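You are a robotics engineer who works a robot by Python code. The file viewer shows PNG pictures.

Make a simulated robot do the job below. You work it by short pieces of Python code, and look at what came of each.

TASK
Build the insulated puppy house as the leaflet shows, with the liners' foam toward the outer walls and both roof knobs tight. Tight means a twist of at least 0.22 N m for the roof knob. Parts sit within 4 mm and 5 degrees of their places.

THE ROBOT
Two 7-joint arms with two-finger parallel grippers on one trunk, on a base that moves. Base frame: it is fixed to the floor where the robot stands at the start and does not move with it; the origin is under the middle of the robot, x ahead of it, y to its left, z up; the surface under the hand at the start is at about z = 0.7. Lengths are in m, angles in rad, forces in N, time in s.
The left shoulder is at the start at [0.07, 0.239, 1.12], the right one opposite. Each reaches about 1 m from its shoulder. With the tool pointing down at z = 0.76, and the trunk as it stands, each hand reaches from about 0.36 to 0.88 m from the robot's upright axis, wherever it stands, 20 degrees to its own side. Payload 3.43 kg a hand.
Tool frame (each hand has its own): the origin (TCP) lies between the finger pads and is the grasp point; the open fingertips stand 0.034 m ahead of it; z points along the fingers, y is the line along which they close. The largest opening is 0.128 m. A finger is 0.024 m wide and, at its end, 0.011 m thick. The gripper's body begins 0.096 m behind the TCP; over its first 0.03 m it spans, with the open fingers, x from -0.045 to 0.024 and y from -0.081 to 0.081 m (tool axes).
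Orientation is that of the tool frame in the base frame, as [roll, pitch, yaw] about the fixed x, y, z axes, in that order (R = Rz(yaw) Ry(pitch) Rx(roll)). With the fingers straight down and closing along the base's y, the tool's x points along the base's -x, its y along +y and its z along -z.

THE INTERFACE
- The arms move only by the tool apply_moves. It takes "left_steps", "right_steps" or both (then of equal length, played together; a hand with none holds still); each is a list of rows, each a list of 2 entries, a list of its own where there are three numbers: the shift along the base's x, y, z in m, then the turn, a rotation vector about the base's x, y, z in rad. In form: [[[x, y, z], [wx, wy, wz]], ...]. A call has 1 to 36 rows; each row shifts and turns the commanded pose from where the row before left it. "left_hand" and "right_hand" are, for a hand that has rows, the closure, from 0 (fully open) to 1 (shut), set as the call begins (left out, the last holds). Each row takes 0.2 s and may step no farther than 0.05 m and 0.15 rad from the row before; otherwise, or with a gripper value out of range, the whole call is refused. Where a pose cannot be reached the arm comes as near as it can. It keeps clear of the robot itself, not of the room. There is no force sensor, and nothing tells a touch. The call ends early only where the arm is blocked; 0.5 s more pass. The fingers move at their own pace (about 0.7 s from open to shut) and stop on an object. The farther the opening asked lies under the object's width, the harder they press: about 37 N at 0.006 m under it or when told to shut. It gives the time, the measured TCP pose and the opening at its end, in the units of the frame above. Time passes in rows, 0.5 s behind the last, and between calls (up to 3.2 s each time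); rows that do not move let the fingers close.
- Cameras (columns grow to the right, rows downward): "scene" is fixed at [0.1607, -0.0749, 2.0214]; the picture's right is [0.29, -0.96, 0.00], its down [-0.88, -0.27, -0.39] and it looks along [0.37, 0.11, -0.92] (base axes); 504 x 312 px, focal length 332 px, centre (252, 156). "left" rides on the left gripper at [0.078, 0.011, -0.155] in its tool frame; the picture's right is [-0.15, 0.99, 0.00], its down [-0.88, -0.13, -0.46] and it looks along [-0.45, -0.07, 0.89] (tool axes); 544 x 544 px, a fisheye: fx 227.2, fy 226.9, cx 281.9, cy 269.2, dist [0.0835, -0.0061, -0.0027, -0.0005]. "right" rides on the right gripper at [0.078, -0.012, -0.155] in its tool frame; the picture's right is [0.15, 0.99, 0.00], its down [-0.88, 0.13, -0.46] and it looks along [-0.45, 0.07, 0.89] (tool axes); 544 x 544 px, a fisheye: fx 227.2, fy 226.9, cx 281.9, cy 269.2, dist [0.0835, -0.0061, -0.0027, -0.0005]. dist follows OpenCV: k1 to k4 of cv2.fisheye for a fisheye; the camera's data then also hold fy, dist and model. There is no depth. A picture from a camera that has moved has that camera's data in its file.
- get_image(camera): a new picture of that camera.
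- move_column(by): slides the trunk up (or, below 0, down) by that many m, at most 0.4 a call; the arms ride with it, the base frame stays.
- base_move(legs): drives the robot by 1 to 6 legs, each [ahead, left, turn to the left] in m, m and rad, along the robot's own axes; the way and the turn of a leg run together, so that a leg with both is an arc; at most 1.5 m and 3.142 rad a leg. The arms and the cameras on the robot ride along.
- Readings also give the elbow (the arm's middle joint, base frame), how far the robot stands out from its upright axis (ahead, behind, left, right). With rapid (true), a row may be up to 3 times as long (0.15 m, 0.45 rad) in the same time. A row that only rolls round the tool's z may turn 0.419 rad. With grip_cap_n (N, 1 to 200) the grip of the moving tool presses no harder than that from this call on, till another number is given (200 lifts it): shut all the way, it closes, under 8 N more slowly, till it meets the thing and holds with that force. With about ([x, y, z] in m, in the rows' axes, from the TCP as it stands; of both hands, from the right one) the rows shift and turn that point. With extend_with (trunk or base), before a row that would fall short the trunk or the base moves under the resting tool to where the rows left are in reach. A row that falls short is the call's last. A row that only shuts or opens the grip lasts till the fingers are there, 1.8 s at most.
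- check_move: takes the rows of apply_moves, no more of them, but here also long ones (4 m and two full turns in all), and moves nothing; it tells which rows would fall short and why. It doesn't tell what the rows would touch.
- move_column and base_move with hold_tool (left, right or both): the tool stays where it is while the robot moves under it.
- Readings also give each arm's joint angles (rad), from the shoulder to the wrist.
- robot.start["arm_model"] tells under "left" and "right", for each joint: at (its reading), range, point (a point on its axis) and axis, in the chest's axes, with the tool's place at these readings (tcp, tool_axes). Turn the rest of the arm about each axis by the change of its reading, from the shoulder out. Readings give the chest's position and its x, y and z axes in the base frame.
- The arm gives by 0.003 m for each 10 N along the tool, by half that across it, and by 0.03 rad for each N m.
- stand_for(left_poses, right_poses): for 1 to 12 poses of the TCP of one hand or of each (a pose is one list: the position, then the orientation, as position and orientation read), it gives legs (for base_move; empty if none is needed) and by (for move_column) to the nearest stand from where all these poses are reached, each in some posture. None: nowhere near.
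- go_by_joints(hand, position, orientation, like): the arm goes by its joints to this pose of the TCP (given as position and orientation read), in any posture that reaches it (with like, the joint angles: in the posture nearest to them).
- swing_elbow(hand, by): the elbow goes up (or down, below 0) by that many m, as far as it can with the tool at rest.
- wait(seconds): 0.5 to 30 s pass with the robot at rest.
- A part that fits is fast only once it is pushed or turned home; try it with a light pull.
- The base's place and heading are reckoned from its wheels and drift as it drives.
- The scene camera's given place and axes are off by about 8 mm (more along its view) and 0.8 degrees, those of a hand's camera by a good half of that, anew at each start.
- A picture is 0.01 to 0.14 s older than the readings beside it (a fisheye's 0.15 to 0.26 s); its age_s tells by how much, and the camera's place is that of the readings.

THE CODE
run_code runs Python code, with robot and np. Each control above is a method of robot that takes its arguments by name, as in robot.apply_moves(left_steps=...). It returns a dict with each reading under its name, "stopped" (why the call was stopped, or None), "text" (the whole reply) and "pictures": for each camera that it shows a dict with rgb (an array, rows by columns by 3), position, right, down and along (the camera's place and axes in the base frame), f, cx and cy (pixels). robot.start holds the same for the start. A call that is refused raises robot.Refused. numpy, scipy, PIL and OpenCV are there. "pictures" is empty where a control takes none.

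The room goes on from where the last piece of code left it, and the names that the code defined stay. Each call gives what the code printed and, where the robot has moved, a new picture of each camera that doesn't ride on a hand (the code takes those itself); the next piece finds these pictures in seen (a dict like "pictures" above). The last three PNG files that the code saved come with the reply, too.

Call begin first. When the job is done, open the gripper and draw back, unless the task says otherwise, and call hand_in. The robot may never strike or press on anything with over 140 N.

Request:
begin()

```text
The code runs in /workdir/runs/start0.
time: 0.0
left_position: [0.4648, 0.4886, 1.0692]
left_orientation: [-3.141, -0.001, 3.141]
left_grip_width: 0.128
left_joint angles: [1.761, 1.316, -1.26, 1.922, 1.801, -2.012, 0.665]
left_elbow: [0.203, 0.6477, 1.1548]
right_position: [0.6198, 0.026, 1.0377]
right_orientation: [-3.14, -0.002, -3.141]
right_grip_width: 0.128
right_joint angles: [1.649, 0.147, -1.25, 1.417, -1.545, 1.909, -1.855]
right_elbow: [0.4965, -0.2705, 1.1627]
trunk travel left (down, up): [-0.6, 0.34]
robot x, y, heading: [0.0036, -0.0028, -0.004]
stands out: [0.67, 0.299, 0.725, 0.347]
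chest position: [0.0047, 0.0013, 1.1193]
chest axes: [[1.0, 0.0, -0.0039], [0.0, 1.0, -0.002], [0.0039, 0.002, 1.0]]
at 0 s; pictures: scene
```

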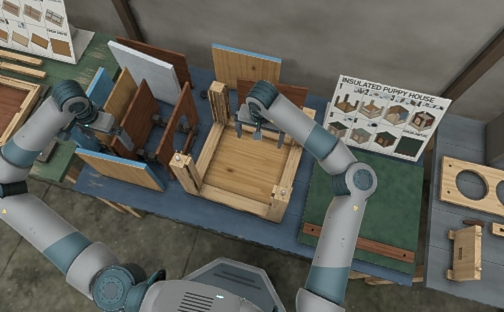

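```python
from PIL import Image
import cv2, json
print(robot.start.keys())
print(robot.start['arm_model'])
def save(p,name,scale=2):
    im=Image.fromarray(p['rgb']); im=im.resize((int(im.width*scale),int(im.height*scale)),Image.LANCZOS); im.save(name)
P={}
for c in ['scene','left','right']:
    r=robot.get_image(camera=c)
    p=r['pictures'][c]; P[c]=p
    print({k:v for k,v in p.items() if k!='rgb'})
    save(p,c+'.png',3 if c=='scene' else 2)
print(r['text'])
print(r.keys())
```

```text
dict_keys(['stopped', 'text', 'time', 'left_position', 'left_orientation', 'left_grip_width', 'left_joint angles', 'left_elbow', 'right_position', 'right_orientation', 'right_grip_width', 'right_joint angles', 'right_elbow', 'trunk travel left (down, up)', 'robot x, y, heading', 'stands out', 'chest position', 'chest axes', 'pictures', 'arm_model'])
{'left': {'at': [1.76156, 1.31668, -1.26065, 1.92231, 1.80048, -2.01254, 0.66497], 'range': [[-1.15192, 2.96706], [-0.40143, 2.56563], [-2.56563, 2.56563], [0.03491, 2.51327], [-2.86234, 2.86234], [-2.00713, 2.00713], [-3.00197, 3.00197]], 'point': [[0.0656, 0.1611, 0.0009], [0.0656, 0.2372, 0.0011], [0.0973, 0.3616, 0.0076], [0.1989, 0.644, 0.0383], [0.2923, 0.6107, 0.0916], [0.4545, 0.4828, 0.1902], [0.4549, 0.483, 0.1352]], 'axis': [[0.0, -1.0, -0.002], [-0.1935, -0.0019, 0.9811], [-0.2467, -0.9678, -0.0506], [0.474, -0.075, -0.8773], [-0.7086, 0.5589, -0.4307], [-0.6168, -0.7871, -0.0065], [-0.0068, -0.0029, 1.0]], 'slides': [False, False, False, False, False, False, False], 'tcp': [0.4561, 0.4835, -0.0458], 'tool_axes': [[-1.0, -0.0003, -0.0068], [-0.0003, 1.0, 0.0029], [0.0068, 0.0029, -1.0]]}, 'right': {'at': [1.64916, 0.14678, -1.24948, 1.41721, -1.54514, 1.90939, -1.85441], 'range': [[-1.15192, 2.96706], [-0.40143, 2.56563], [-2.56563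, 2.56563], [0.03491, 2.51327], [-2.86234, 2.86234], [-2.00713, 2.00713], [-3.00197, 3.00197]], 'point': [[0.0656, -0.1655, 0.0003], [0.0656, -0.2417, 0.0001], [0.1923, -0.2605, 0.0106], [0.4917, -0.2738, 0.0455], [0.5511, -0.1857, 0.0828], [0.611, 0.0213, 0.1598], [0.6114, 0.0215, 0.1048]], 'axis': [[0.0, -1.0, -0.002], [0.0822, 0.002, -0.9966], [0.9859, -0.1464, 0.081], [-0.124, -0.3143, 0.9412], [0.2619, 0.9045, 0.3365], [-0.96, 0.28, -0.0057], [0.0067, 0.0029, -1.0]], 'slides': [False, False, False, False, False, False, False], 'tcp': [0.6126, 0.022, -0.0762], 'tool_axes': [[-1.0, 0.0002, -0.0067], [0.0001, 1.0, 0.0029], [0.0067, 0.0029, -1.0]]}}
{'position': array([ 0.1607, -0.0749,  2.0214]), 'right': array([ 0.2878, -0.9577,  0.    ]), 'down': array([-0.8818, -0.265 , -0.3901]), 'along': array([ 0.3736,  0.1123, -0.9208]), 'f': 331.9, 'cx': 252.0, 'cy': 156.0, 'age_s': 0.025}
{'position': array([0.3879, 0.4971, 1.2223]), 'right': array([ 0.1436,  0.9897, -0.0018]), 'down': array([ 0.8813, -0.1271,  0.4551]), 'along': array([ 0.4501, -0.0669, -0.8904]), 'f': 227.2, 'cx': 281.9, 'cy': 269.2, 'fy': 226.9, 'dist': array([ 0.0835, -0.0061, -0.0027, -0.0005]), 'model': 'fisheye', 'age_s': 0.231}
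{'position': array([0.5444, 0.0155, 1.1927]), 'right': array([-1.467e-01,  9.891e-01,  6.000e-04]), 'down': array([0.8817, 0.1306, 0.4533]), 'along': array([ 0.4484,  0.0671, -0.8914]), 'f': 227.2, 'cx': 281.9, 'cy': 269.2, 'fy': 226.9, 'dist': array([ 0.0835, -0.0061, -0.0027, -0.0005]), 'model': 'fisheye', 'age_s': 0.209}
taken
dict_keys(['stopped', 'text', 'taken', 'pictures'])
at 0 s; pictures: scene.png, left.png, right.png
```

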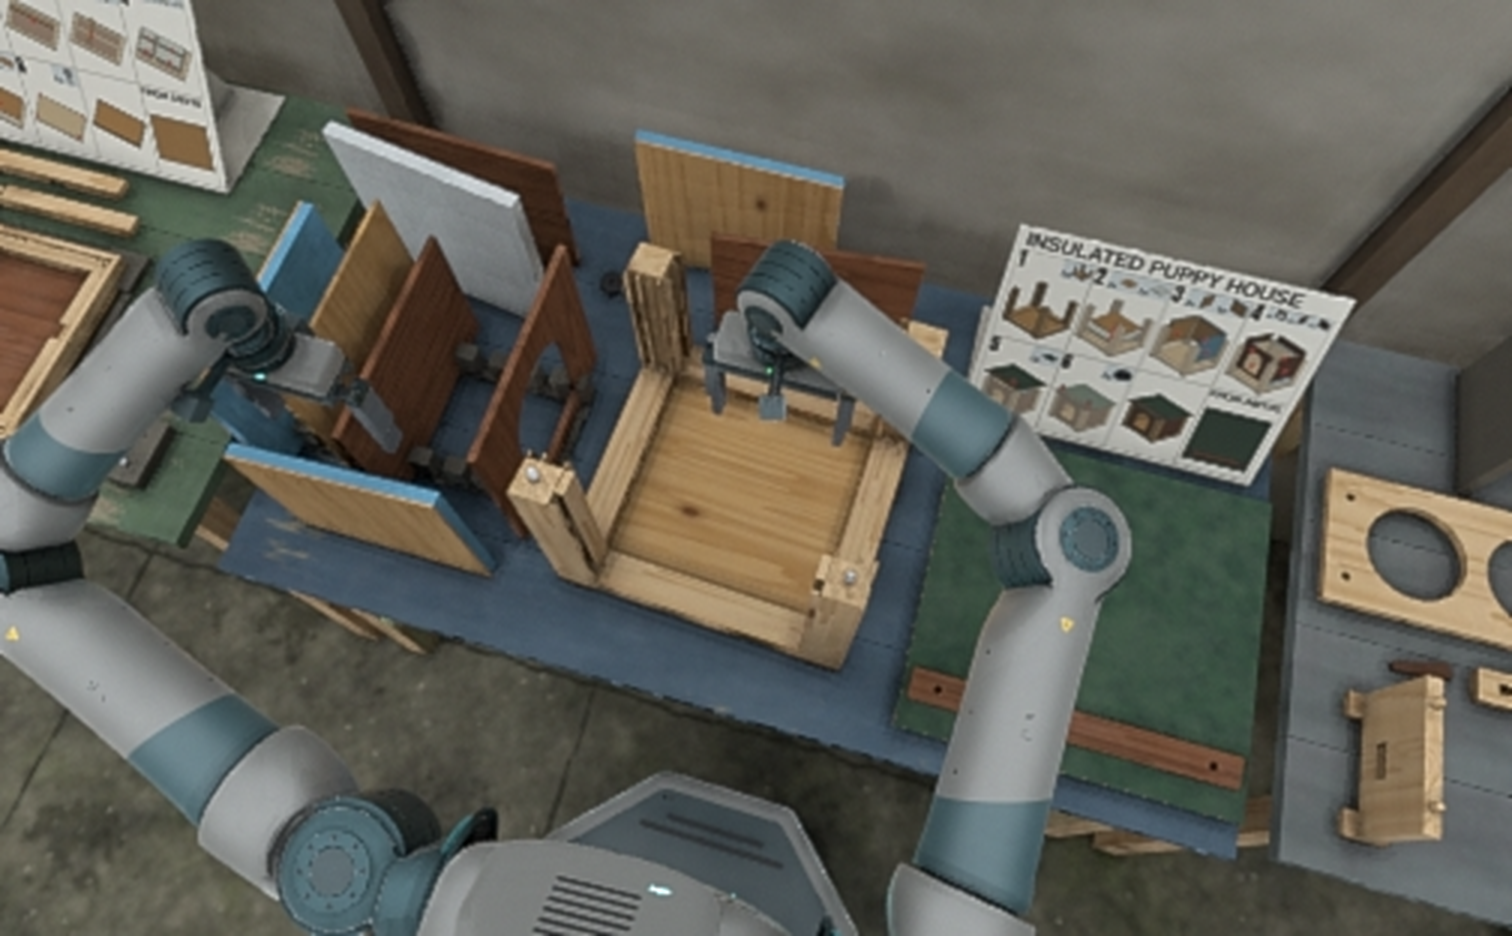

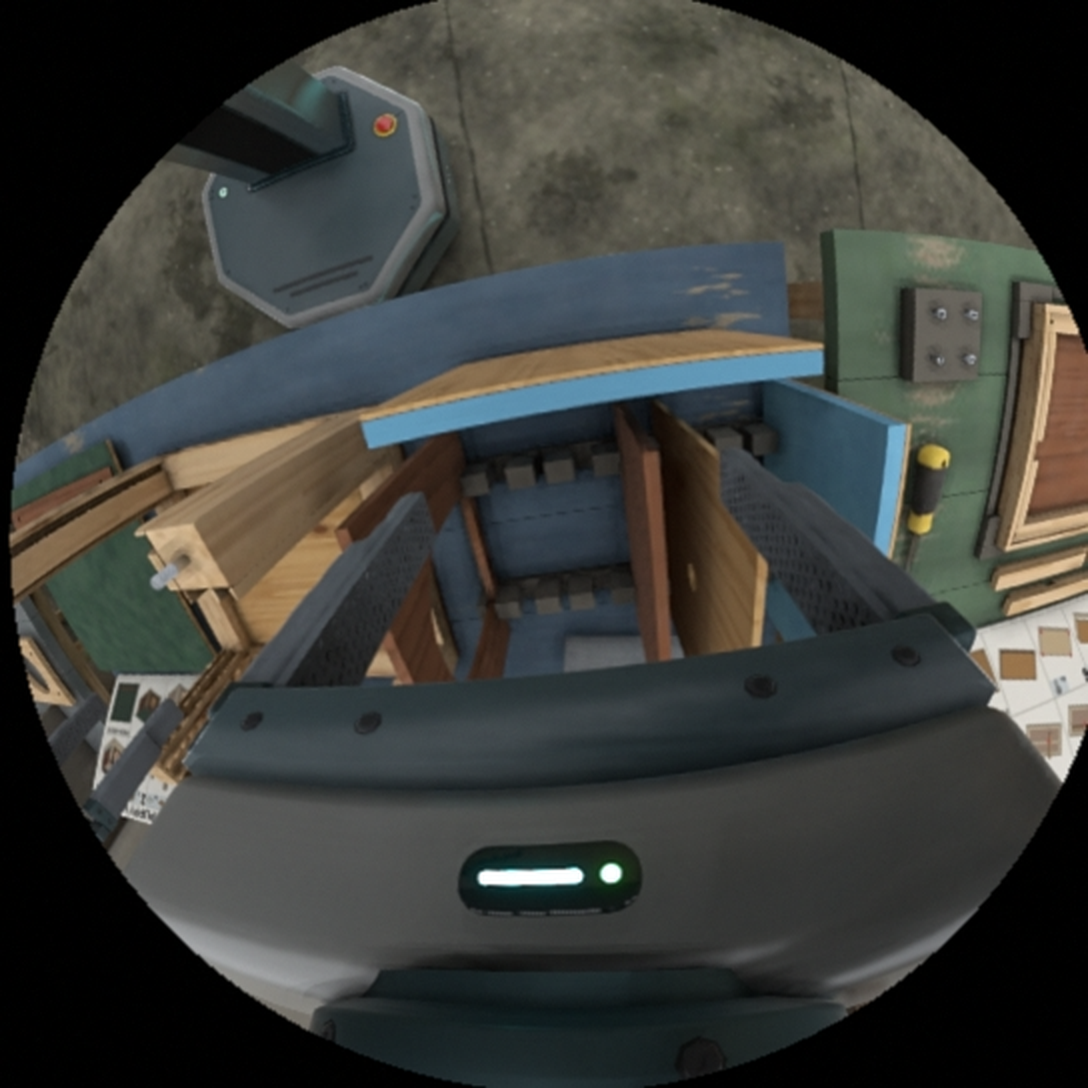

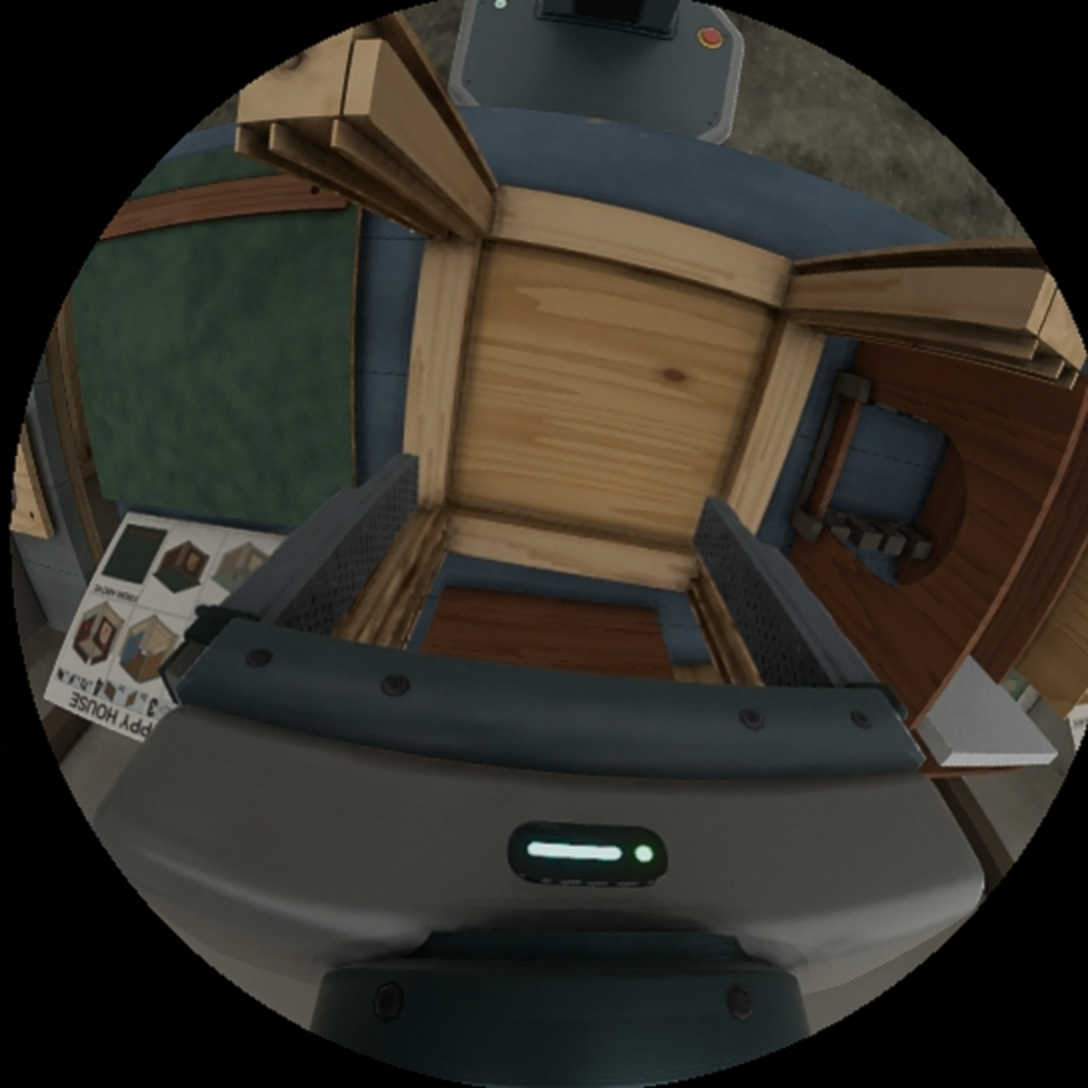

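```python
from scipy.spatial.transform import Rotation as Rot
from PIL import ImageDraw
np.set_printoptions(precision=4,suppress=True,linewidth=150)
ST=dict(robot.start)
def upd(r):
    for k,v in r.items():
        if k not in('pictures','text'): ST[k]=v
    return r
def pos(h): return np.array(ST[h+'_position'],float)
def rot(h): return Rot.from_euler('xyz',ST[h+'_orientation']).as_matrix()
def eul(R): return Rot.from_matrix(R).as_euler('xyz').tolist()
def Rz(a): return Rot.from_euler('z',a,degrees=True).as_matrix()
def Ry(a): return Rot.from_euler('y',a,degrees=True).as_matrix()
def Rx(a): return Rot.from_euler('x',a,degrees=True).as_matrix()
DOWN=np.diag([-1.,1,-1])
def camR(p): return np.array([p['right'],p['down'],p['along']],float).T
def ray(p,u,v):
    x=(u-p['cx'])/p['f']; y=(v-p['cy'])/p.get('fy',p['f'])
    if p.get('model')=='fisheye':
        td=np.hypot(x,y); k=p['dist']; t=td
        for i in range(20):
            f=t*(1+k[0]*t**2+k[1]*t**4+k[2]*t**6+k[3]*t**8)-td
            df=1+3*k[0]*t**2+5*k[1]*t**4+7*k[2]*t**6+9*k[3]*t**8
            t-=f/df
        d=np.array([np.sin(t)*x/max(td,1e-9),np.sin(t)*y/max(td,1e-9),np.cos(t)])
    else:
        d=np.array([x,y,1.]); d/=np.linalg.norm(d)
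    return camR(p)@d
def proj(p,X):
    X=np.asarray(X,float); c=(X-p['position'])@camR(p)
    if p.get('model')=='fisheye':
        r=np.hypot(c[...,0],c[...,1]); t=np.arctan2(r,c[...,2]); k=p['dist']
        td=t*(1+k[0]*t**2+k[1]*t**4+k[2]*t**6+k[3]*t**8)
        s=td/np.maximum(r,1e-9)
        return np.stack([p['cx']+p['f']*c[...,0]*s,p['cy']+p['fy']*c[...,1]*s],-1)
    return np.stack([p['cx']+p['f']*c[...,0]/c[...,2],p['cy']+p['f']*c[...,1]/c[...,2]],-1)
def onz(p,u,v,z):
    d=ray(p,u,v); return p['position']+d*(z-p['position'][2])/d[2]
def tri(obs):
    A=np.zeros((3,3));b=np.zeros(3)
    for p,u,v in obs:
        d=ray(p,u,v); M=np.eye(3)-np.outer(d,d); A+=M; b+=M@p['position']
    X=np.linalg.solve(A,b)
    return X,[np.round(proj(p,X)-[u,v],1).tolist() for p,u,v in obs]
s=P['scene']
for n,(u,v),z in [('leaf bl',(965,400),.7),('leaf br',(1250,485),.7),('table near l',(222,568),.7),('table near r',(1235,857),.7),('frame nr',(838,668),.7),('frame nl',(560,578),.7),('roof nl',(893,725),.71),('roof fr',(1270,505),.71),('knob',(612,283),.71)]:
    print(n,onz(s,u/3,v/3,z))
print(tri([(s,533/3,473/3),(P['left'],158/2,582/2)]))
```

```text
leaf bl [ 0.8911 -0.1793  0.7   ]
leaf br [ 0.875  -0.5983  0.7   ]
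table near l [0.3406 0.75   0.7   ]
table near r [ 0.367  -0.6314  0.7   ]
frame nr [ 0.4519 -0.1011  0.7   ]
frame nl [0.4617 0.2974 0.7   ]
roof nl [ 0.399  -0.1877  0.71  ]
roof fr [ 0.8469 -0.6244  0.71  ]
knob [0.9272 0.3889 0.71  ]
(array([0.471 , 0.2624, 1.0616]), [[-0.4, 2.0], [1.5, 5.6]])
at 0 s; pictures: none, as the robot has not moved
```

```python
import pickle,os,time
def rows_to(h,p=None,R=None,step=0.04,astep=0.12,n=None,p0=None,R0=None):
    p0=pos(h) if p0 is None else np.array(p0,float); R0=rot(h) if R0 is None else R0
    p=p0 if p is None else np.array(p,float); R=R0 if R is None else R
    d=p-p0; w=Rot.from_matrix(R@R0.T).as_rotvec()
    if n is None: n=max(1,int(np.ceil(max(np.linalg.norm(d)/step,np.linalg.norm(w)/astep))))
    return [[(d/n).tolist(),(w/n).tolist()] for i in range(n)]
def show(h):
    print(h,'pos',pos(h),'rv vs DOWN(deg)',np.degrees(Rot.from_matrix(rot(h)@DOWN.T).as_rotvec()).round(2),'grip',ST[h+'_grip_width'],'q',ST[h+'_joint angles'],'elb',ST[h+'_elbow'])
def run(h,rows,hand=None,**kw):
    r=None
    for i in range(0,len(rows),36):
        a={h+'_steps':rows[i:i+36]}
        if hand is not None: a[h+'_hand']=hand
        r=upd(robot.apply_moves(**a,**kw))
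        if r['stopped']: print('STOPPED',r['stopped']); print(r['text']); break
    return r
def mv(h,p=None,R=None,hand=None,step=0.04,astep=0.12,quiet=False,**kw):
    r=run(h,rows_to(h,p,R,step,astep),hand,**kw)
    if not quiet: show(h)
    return r
def chk(h,p=None,R=None):
    r=robot.check_move(**{h+'_steps':rows_to(h,p,R)}); print(r['text']); return r
PICS={}
def pic(c,name=None,scale=2,sv=True):
    p=robot.get_image(camera=c)['pictures'][c]
    p=dict(p)
    if c!='scene': p['tcp']=pos(c); p['R']=rot(c); p['grip']=ST[c+'_grip_width']
    p['base']=ST['robot x, y, heading']
    name=name or c
    PICS[name]=p
    pickle.dump(p,open(name+'.pkl','wb'))
    if sv: save(p,name+'.png',scale)
    return p
for c in P: PICS[c+'0']=P[c]
r=upd(robot.move_column(by=0.15)); print(r['text'])
chk('right',[0.62,-0.38,1.12],Ry(-55)@DOWN)
```

```text
time: 2.4
left_position: [0.4646, 0.488, 1.2169]
left_orientation: [-3.141, -0.003, 3.141]
left_grip_width: 0.128
left_joint angles: [1.747, 1.318, -1.246, 1.923, 1.799, -2.016, 0.665]
left_elbow: [0.2042, 0.6463, 1.3029]
right_position: [0.6201, 0.0256, 1.1871]
right_orientation: [-3.14, -0.004, -3.141]
right_grip_width: 0.128
right_joint angles: [1.646, 0.147, -1.246, 1.419, -1.548, 1.913, -1.854]
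right_elbow: [0.4958, -0.2687, 1.3124]
trunk travel left (down, up): [-0.75, 0.19]
robot x, y, heading: [0.0036, -0.0028, -0.004]
stands out: [0.671, 0.299, 0.725, 0.346]
chest position: [0.0053, 0.0027, 1.27]
chest axes: [[1.0, 0.0, -0.0042], [0.0, 1.0, -0.0021], [0.0042, 0.0021, 1.0]]
every row is in reach
at 2 s; pictures: scene
```

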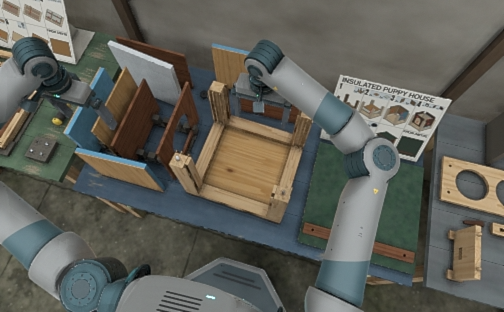

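```python
mv('right',[0.70,-0.38,1.10],Ry(-50)@DOWN)
p=pic('right','leaf1')
def rect(p,direction,up=(0,0,1),fov=70,size=1000):
    # pinhole view of picture p looking along direction
    a=np.array(direction,float); a/=np.linalg.norm(a); r=np.cross(a,up); r/=np.linalg.norm(r); d=np.cross(a,r)
    f=size/2/np.tan(np.radians(fov/2))
    u,v=np.meshgrid(np.arange(size),np.arange(size))
    D=a+((u-size/2)/f)[...,None]*r+((v-size/2)/f)[...,None]*d
    uv=proj(p,p['position']+D).astype(np.float32)
    im=cv2.remap(p['rgb'],uv[...,0],uv[...,1],cv2.INTER_CUBIC)
    return dict(rgb=im,position=p['position'],right=r,down=d,along=a,f=f,cx=size/2,cy=size/2)
q=rect(p,np.array([0.92,-0.39,0.8])-p['position'],fov=70); save(q,'v.png',1)
```

```text
right pos [ 0.6995 -0.3812  1.1004] rv vs DOWN(deg) [  0.1  -49.96  -0.1 ] grip 0.128 q [1.468, 1.154, -1.48, 2.023, -2.342, 1.058, -2.08] elb [0.2717, -0.6154, 1.251]
at 6 s; pictures: scene, leaf1.png, v.png
```

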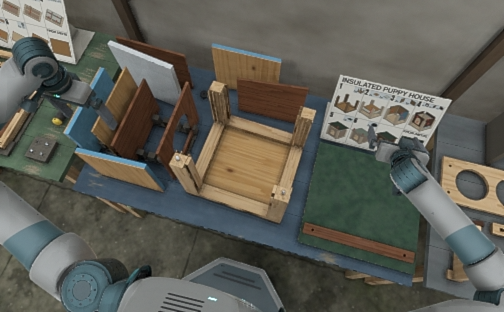

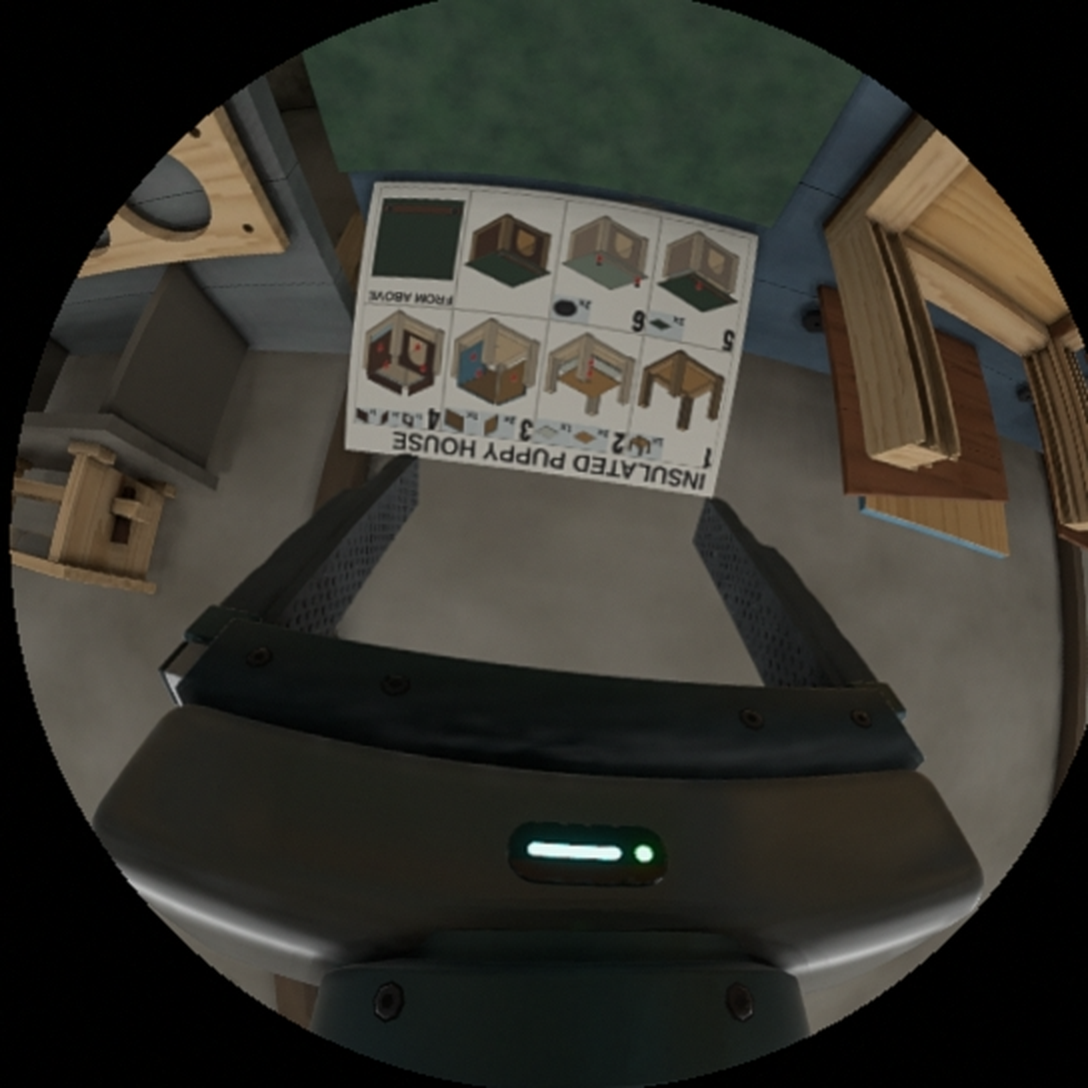

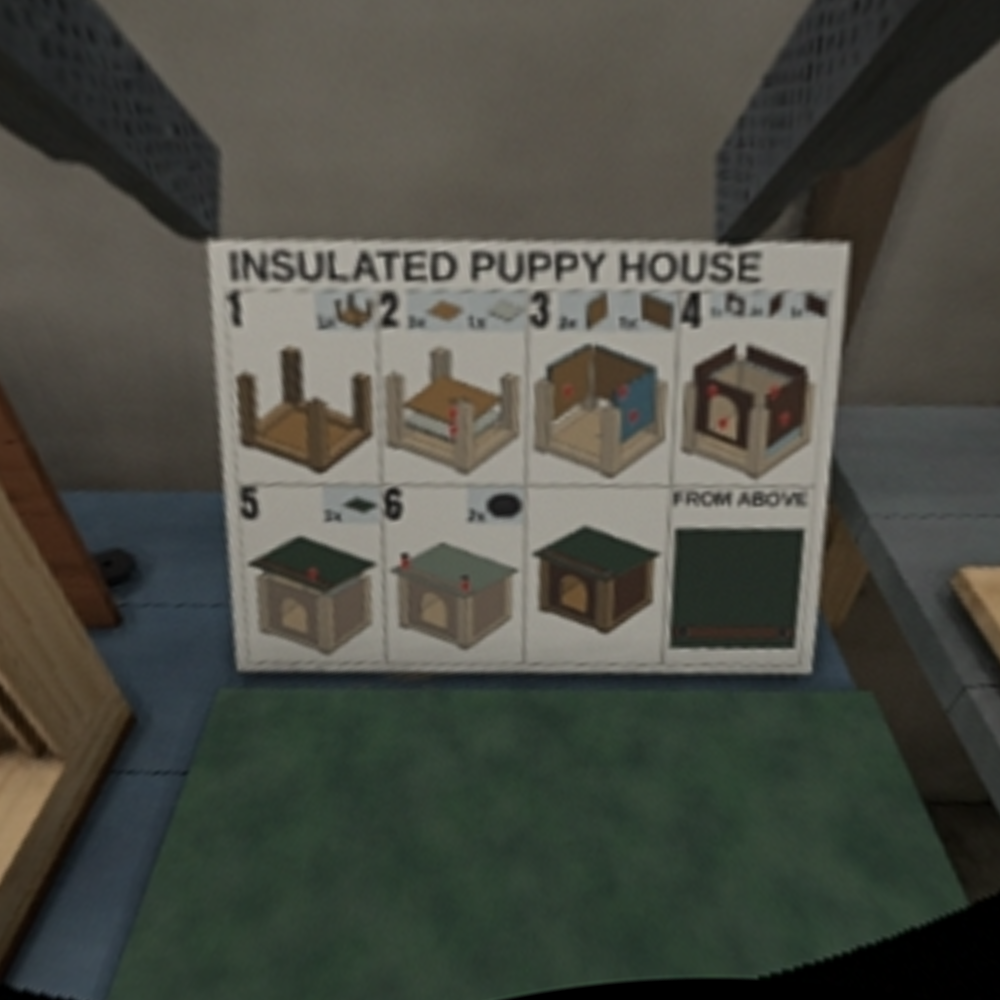

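```python
print(tri([(s,1021/3,225/3),(p,715/2,497/2)]))
print(tri([(s,1355/3,299/3),(p,346/2,449/2)]))
print(tri([(s,1250/3,485/3),(p,374/2,182/2)]))
print(p['position'])
```

```text
(array([ 1.0282, -0.1771,  0.9461]), [[0.2, -0.1], [0.3, -0.2]])
(array([ 1.0332, -0.6169,  0.9459]), [[4.0, 1.8], [6.2, 0.6]])
(array([ 0.9129, -0.6467,  0.6156]), [[3.1, 2.4], [5.9, 2.3]])
[ 0.5304 -0.3936  1.1394]
at 6 s; pictures: none, as the robot has not moved
```

```python
def sharp(im,amt=1.0,sig=4):
    b=cv2.GaussianBlur(im,(0,0),sig); return np.clip(im.astype(float)*(1+amt)-b*amt,0,255).astype(np.uint8)
def bright(im,g=1.5): return np.clip(im.astype(float)*g,0,255).astype(np.uint8)
mv('right',[0.93,-0.33,1.02],Ry(-66)@DOWN)
p=pic('right','leaf2',sv=False)
q=rect(p,np.array([0.97,-0.31,0.85])-p['position'],fov=70,size=1100); q['rgb']=bright(q['rgb']); save(q,'v1.png',1)
mv('right',[0.93,-0.48,1.02],Ry(-66)@DOWN)
p=pic('right','leaf3',sv=False)
q=rect(p,np.array([0.97,-0.47,0.85])-p['position'],fov=70,size=1100); q['rgb']=bright(q['rgb']); save(q,'v2.png',1)
```

```text
right pos [ 0.9306 -0.3288  1.0213] rv vs DOWN(deg) [ -0.24 -66.06  -0.2 ] grip 0.128 q [1.29, 0.672, -1.466, 1.236, -2.794, 0.611, -1.944] elb [0.4163, -0.4817, 1.1701]
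right pos [ 0.9296 -0.4797  1.0196] rv vs DOWN(deg) [  0.2  -66.     0.38] grip 0.128 q [1.374, 0.801, -1.642, 1.025, -2.464, 0.265, -2.182] elb [0.3823, -0.5231, 1.1995]
at 10 s; pictures: scene, v1.png, v2.png
```

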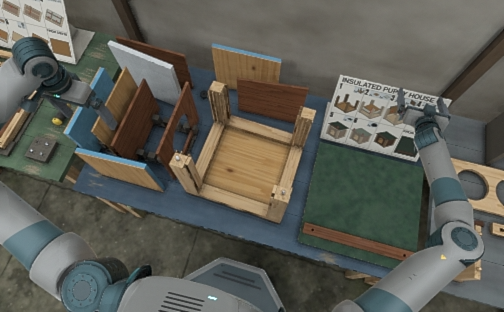

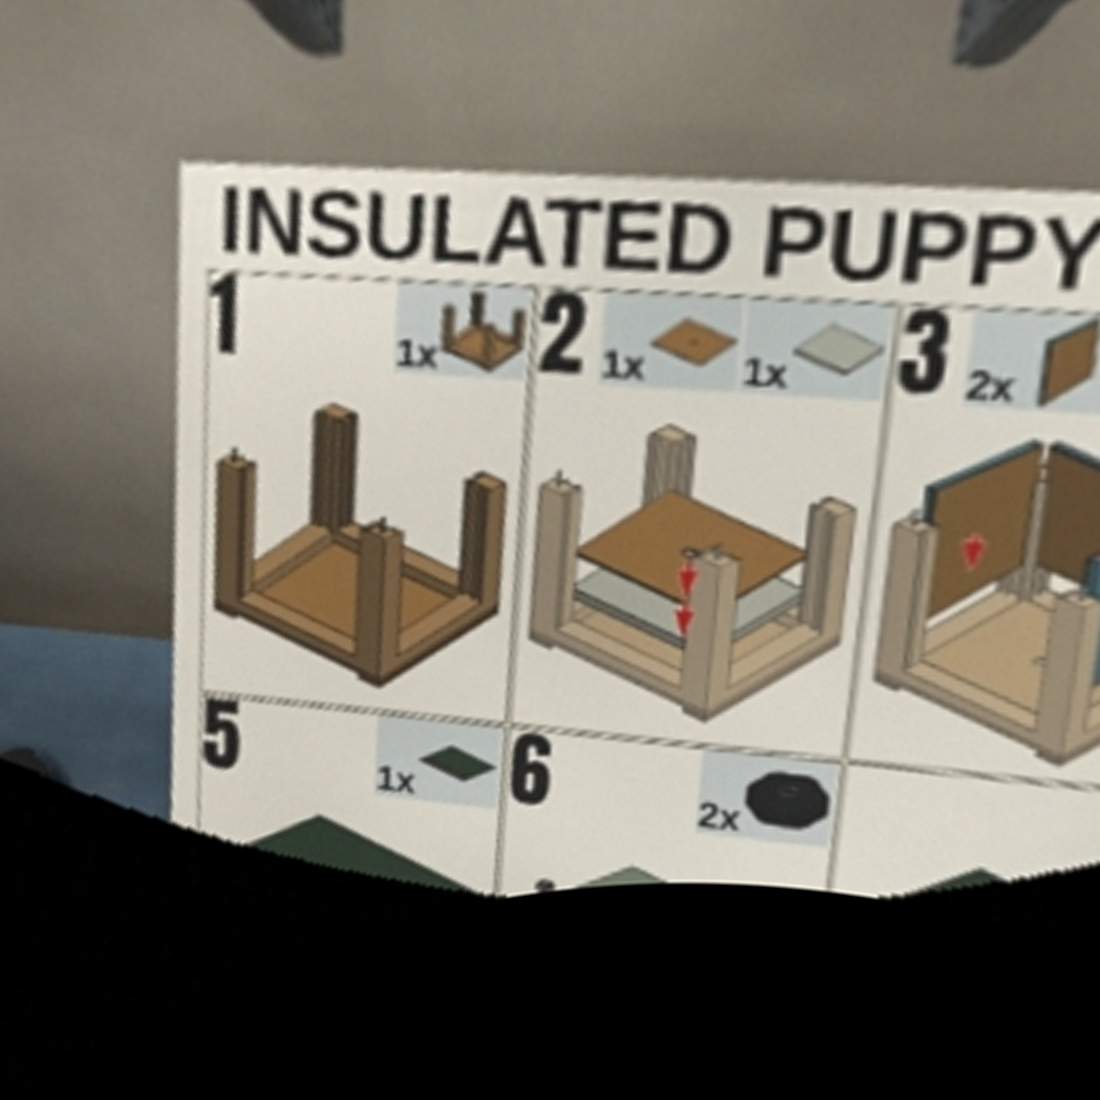

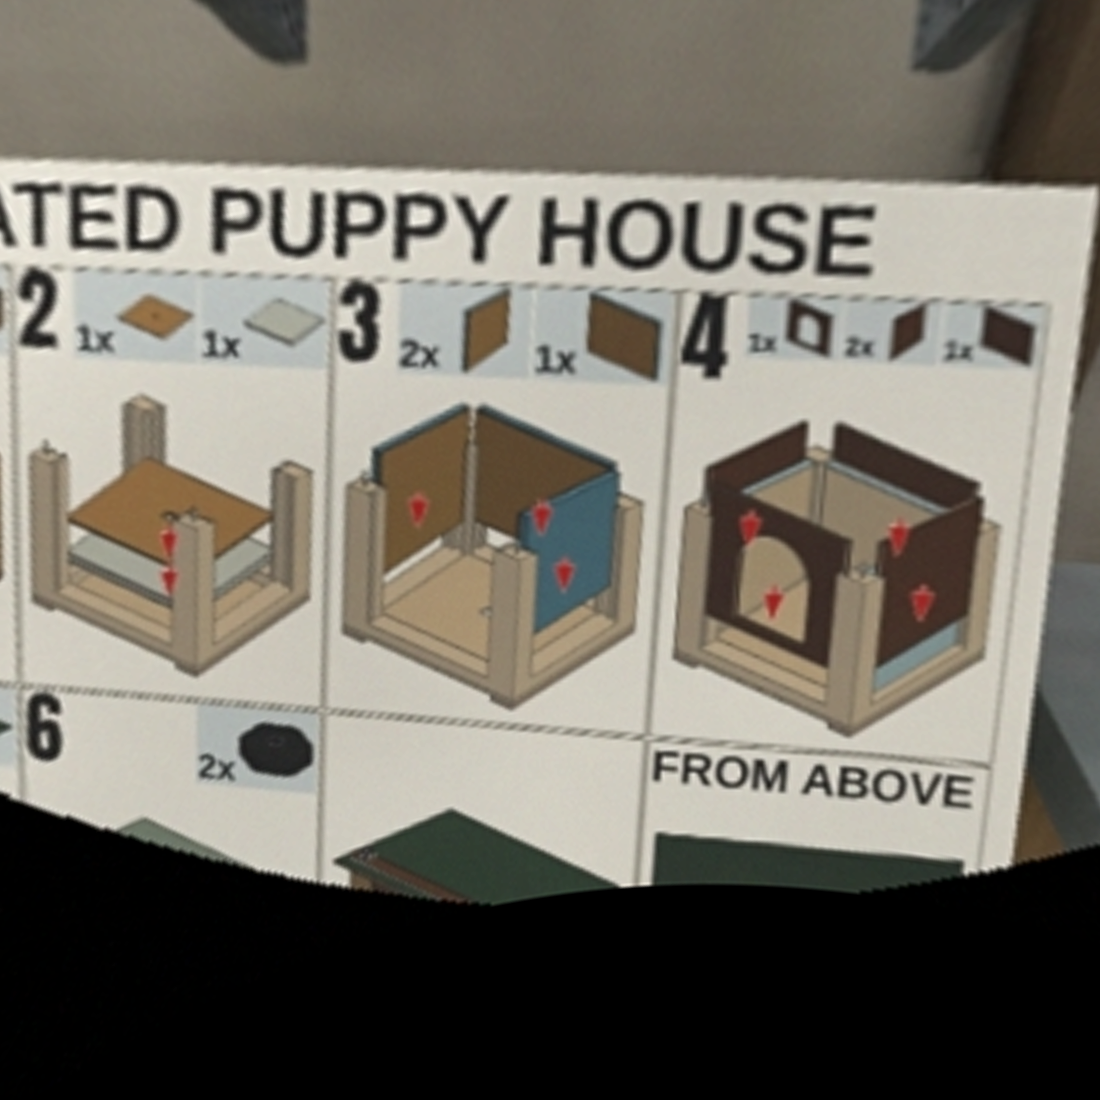

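```python
mv('right',[0.82,-0.48,0.92],Ry(-50)@DOWN)
p=pic('right','leaf4',sv=False)
q=rect(p,np.array([0.93,-0.47,0.77])-p['position'],fov=65,size=1100); q['rgb']=bright(q['rgb']); save(q,'v2.png',1)
mv('right',[0.82,-0.33,0.92],Ry(-50)@DOWN)
p=pic('right','leaf5',sv=False)
q=rect(p,np.array([0.93,-0.31,0.77])-p['position'],fov=65,size=1100); q['rgb']=bright(q['rgb']); save(q,'v1.png',1)
save(p,'v3.png')
```

```text
right pos [ 0.8204 -0.4812  0.9218] rv vs DOWN(deg) [ -0.13 -50.36   0.05] grip 0.128 q [1.342, 0.956, -1.751, 1.328, -2.363, 0.452, -2.19] elb [0.3353, -0.5706, 1.2063]
right pos [ 0.8192 -0.331   0.9195] rv vs DOWN(deg) [  0.16 -50.13  -0.16] grip 0.128 q [1.292, 0.801, -1.658, 1.51, -2.616, 0.756, -1.901] elb [0.3783, -0.5233, 1.1773]
at 14 s; pictures: scene, v2.png, v1.png, v3.png
```

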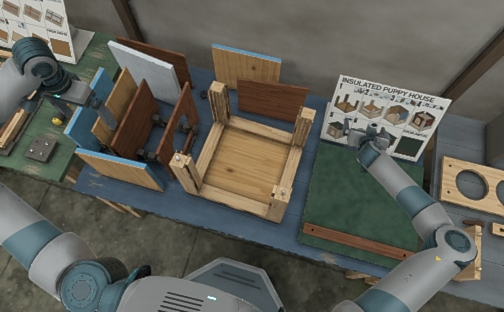

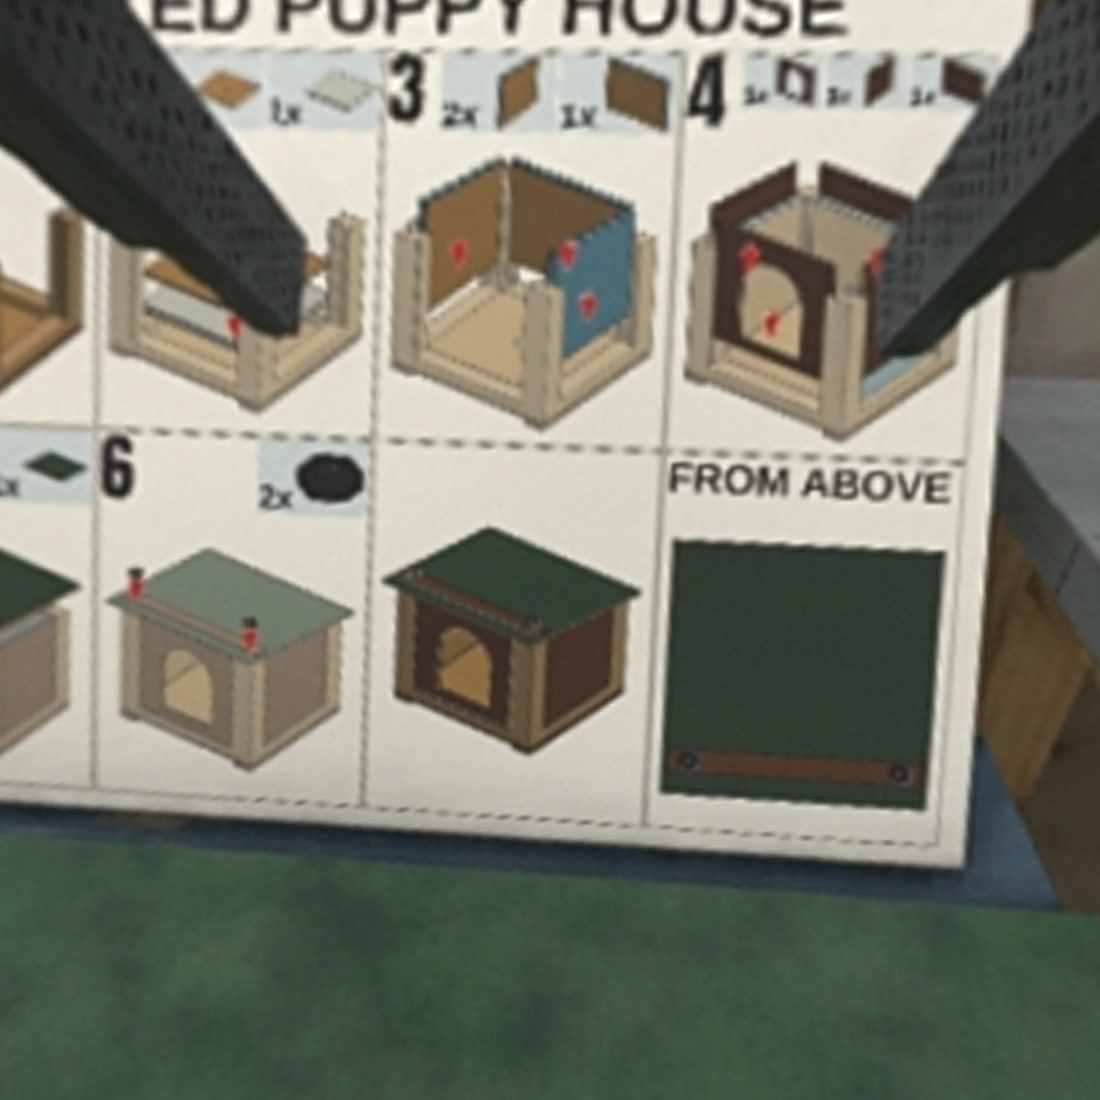

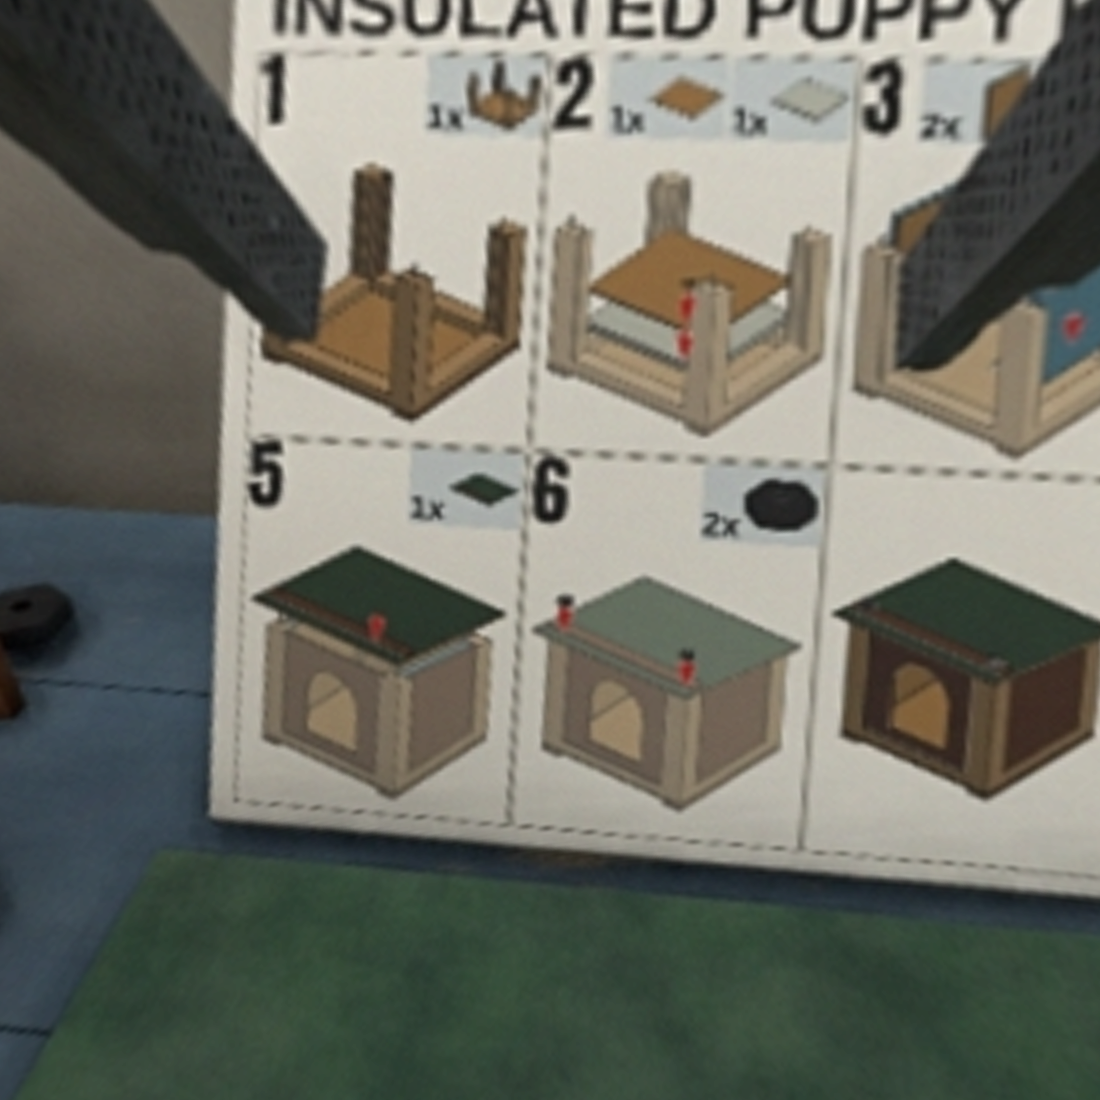

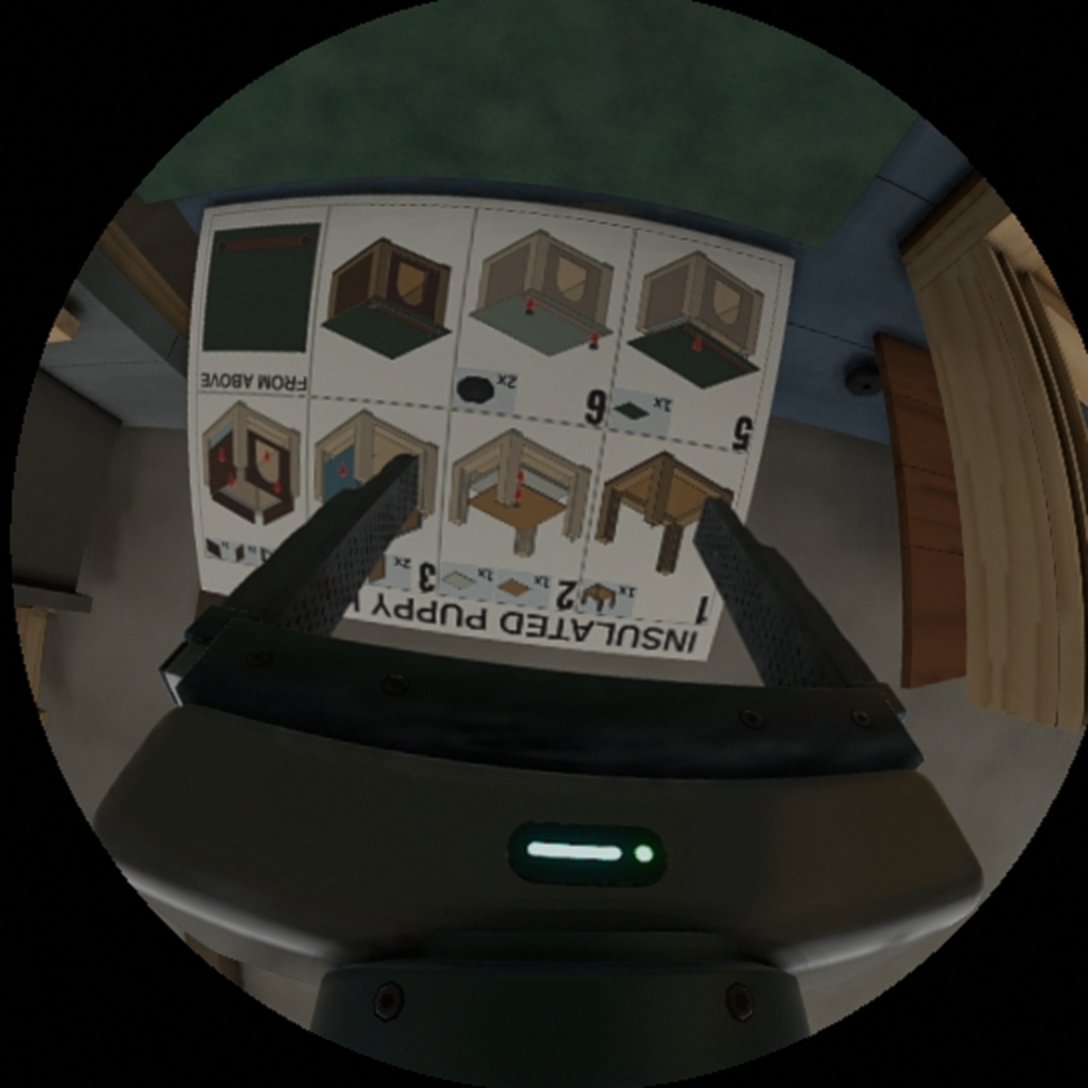

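```python
mv('right',[0.70,-0.33,1.15],Ry(-25)@DOWN)
views=[([0.70,-0.30,1.15],Ry(-25)),([0.62,-0.15,1.13],Ry(-15)),([0.62,0.0,1.13],Ry(-25)),([0.62,0.15,1.13],Rz(15)@Ry(-25)),([0.80,0.15,1.13],Rz(15)@Ry(-25)),([0.80,0.0,1.13],Ry(-20)),([0.80,-0.15,1.13],Ry(-20))]
for i,(pp,R) in enumerate(views):
    mv('right',pp,R@DOWN); p=pic('right','r%d'%i,sv=False)
def sv(name,out=None,g=1.3,scale=2):
    p=PICS[name]; Image.fromarray(bright(p['rgb'],g)).resize((544*scale,544*scale),Image.BICUBIC).save((out or name)+'.png')
for n in ['r2','r4','r6']: sv(n)
```

```text
right pos [ 0.7004 -0.3283  1.1485] rv vs DOWN(deg) [ -0.33 -24.7    0.12] grip 0.128 q [1.801, 0.909, -1.632, 1.752, -1.738, 1.382, -2.281] elb [0.3519, -0.5576, 1.3278]
right pos [ 0.7001 -0.3012  1.1505] rv vs DOWN(deg) [  0.11 -24.87  -0.11] grip 0.128 q [1.798, 0.869, -1.623, 1.772, -1.747, 1.388, -2.218] elb [0.3637, -0.545, 1.3322]
right pos [ 0.6205 -0.1497  1.1308] rv vs DOWN(deg) [  0.01 -15.07  -0.2 ] grip 0.128 q [1.798, 0.627, -1.614, 1.909, -1.623, 1.517, -1.854] elb [0.4277, -0.4609, 1.3453]
right pos [ 0.6185 -0.0008  1.1312] rv vs DOWN(deg) [  0.08 -25.27  -0.01] grip 0.128 q [1.803, 0.309, -1.635, 1.88, -1.803, 1.51, -1.559] elb [0.4772, -0.3387, 1.3599]
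right pos [0.6202 0.1488 1.1294] rv vs DOWN(deg) [  3.32 -24.6   14.99] grip 0.128 q [1.773, 0.024, -1.604, 1.606, -1.792, 1.428, -1.794] elb [0.4902, -0.2157, 1.3512]
right pos [0.8016 0.1517 1.129 ] rv vs DOWN(deg) [  3.08 -24.69  14.88] grip 0.128 q [1.709, -0.171, -1.597, 0.792, -1.731, 1.302, -2.407] elb [0.4827, -0.1319, 1.3225]
right pos [0.8002 0.0008 1.1293] rv vs DOWN(deg) [  0.08 -20.34  -0.02] grip 0.128 q [1.731, 0.124, -1.62, 1.086, -1.71, 1.414, -2.162] elb [0.4947, -0.263, 1.3342]
right pos [ 0.7987 -0.1515  1.1305] rv vs DOWN(deg) [ -0.04 -19.94  -0.04] grip 0.128 q [1.735, 0.421, -1.616, 1.279, -1.702, 1.405, -2.269] elb [0.4689, -0.3836, 1.3307]
at 27 s; pictures: scene, r2.png, r4.png, r6.png
```

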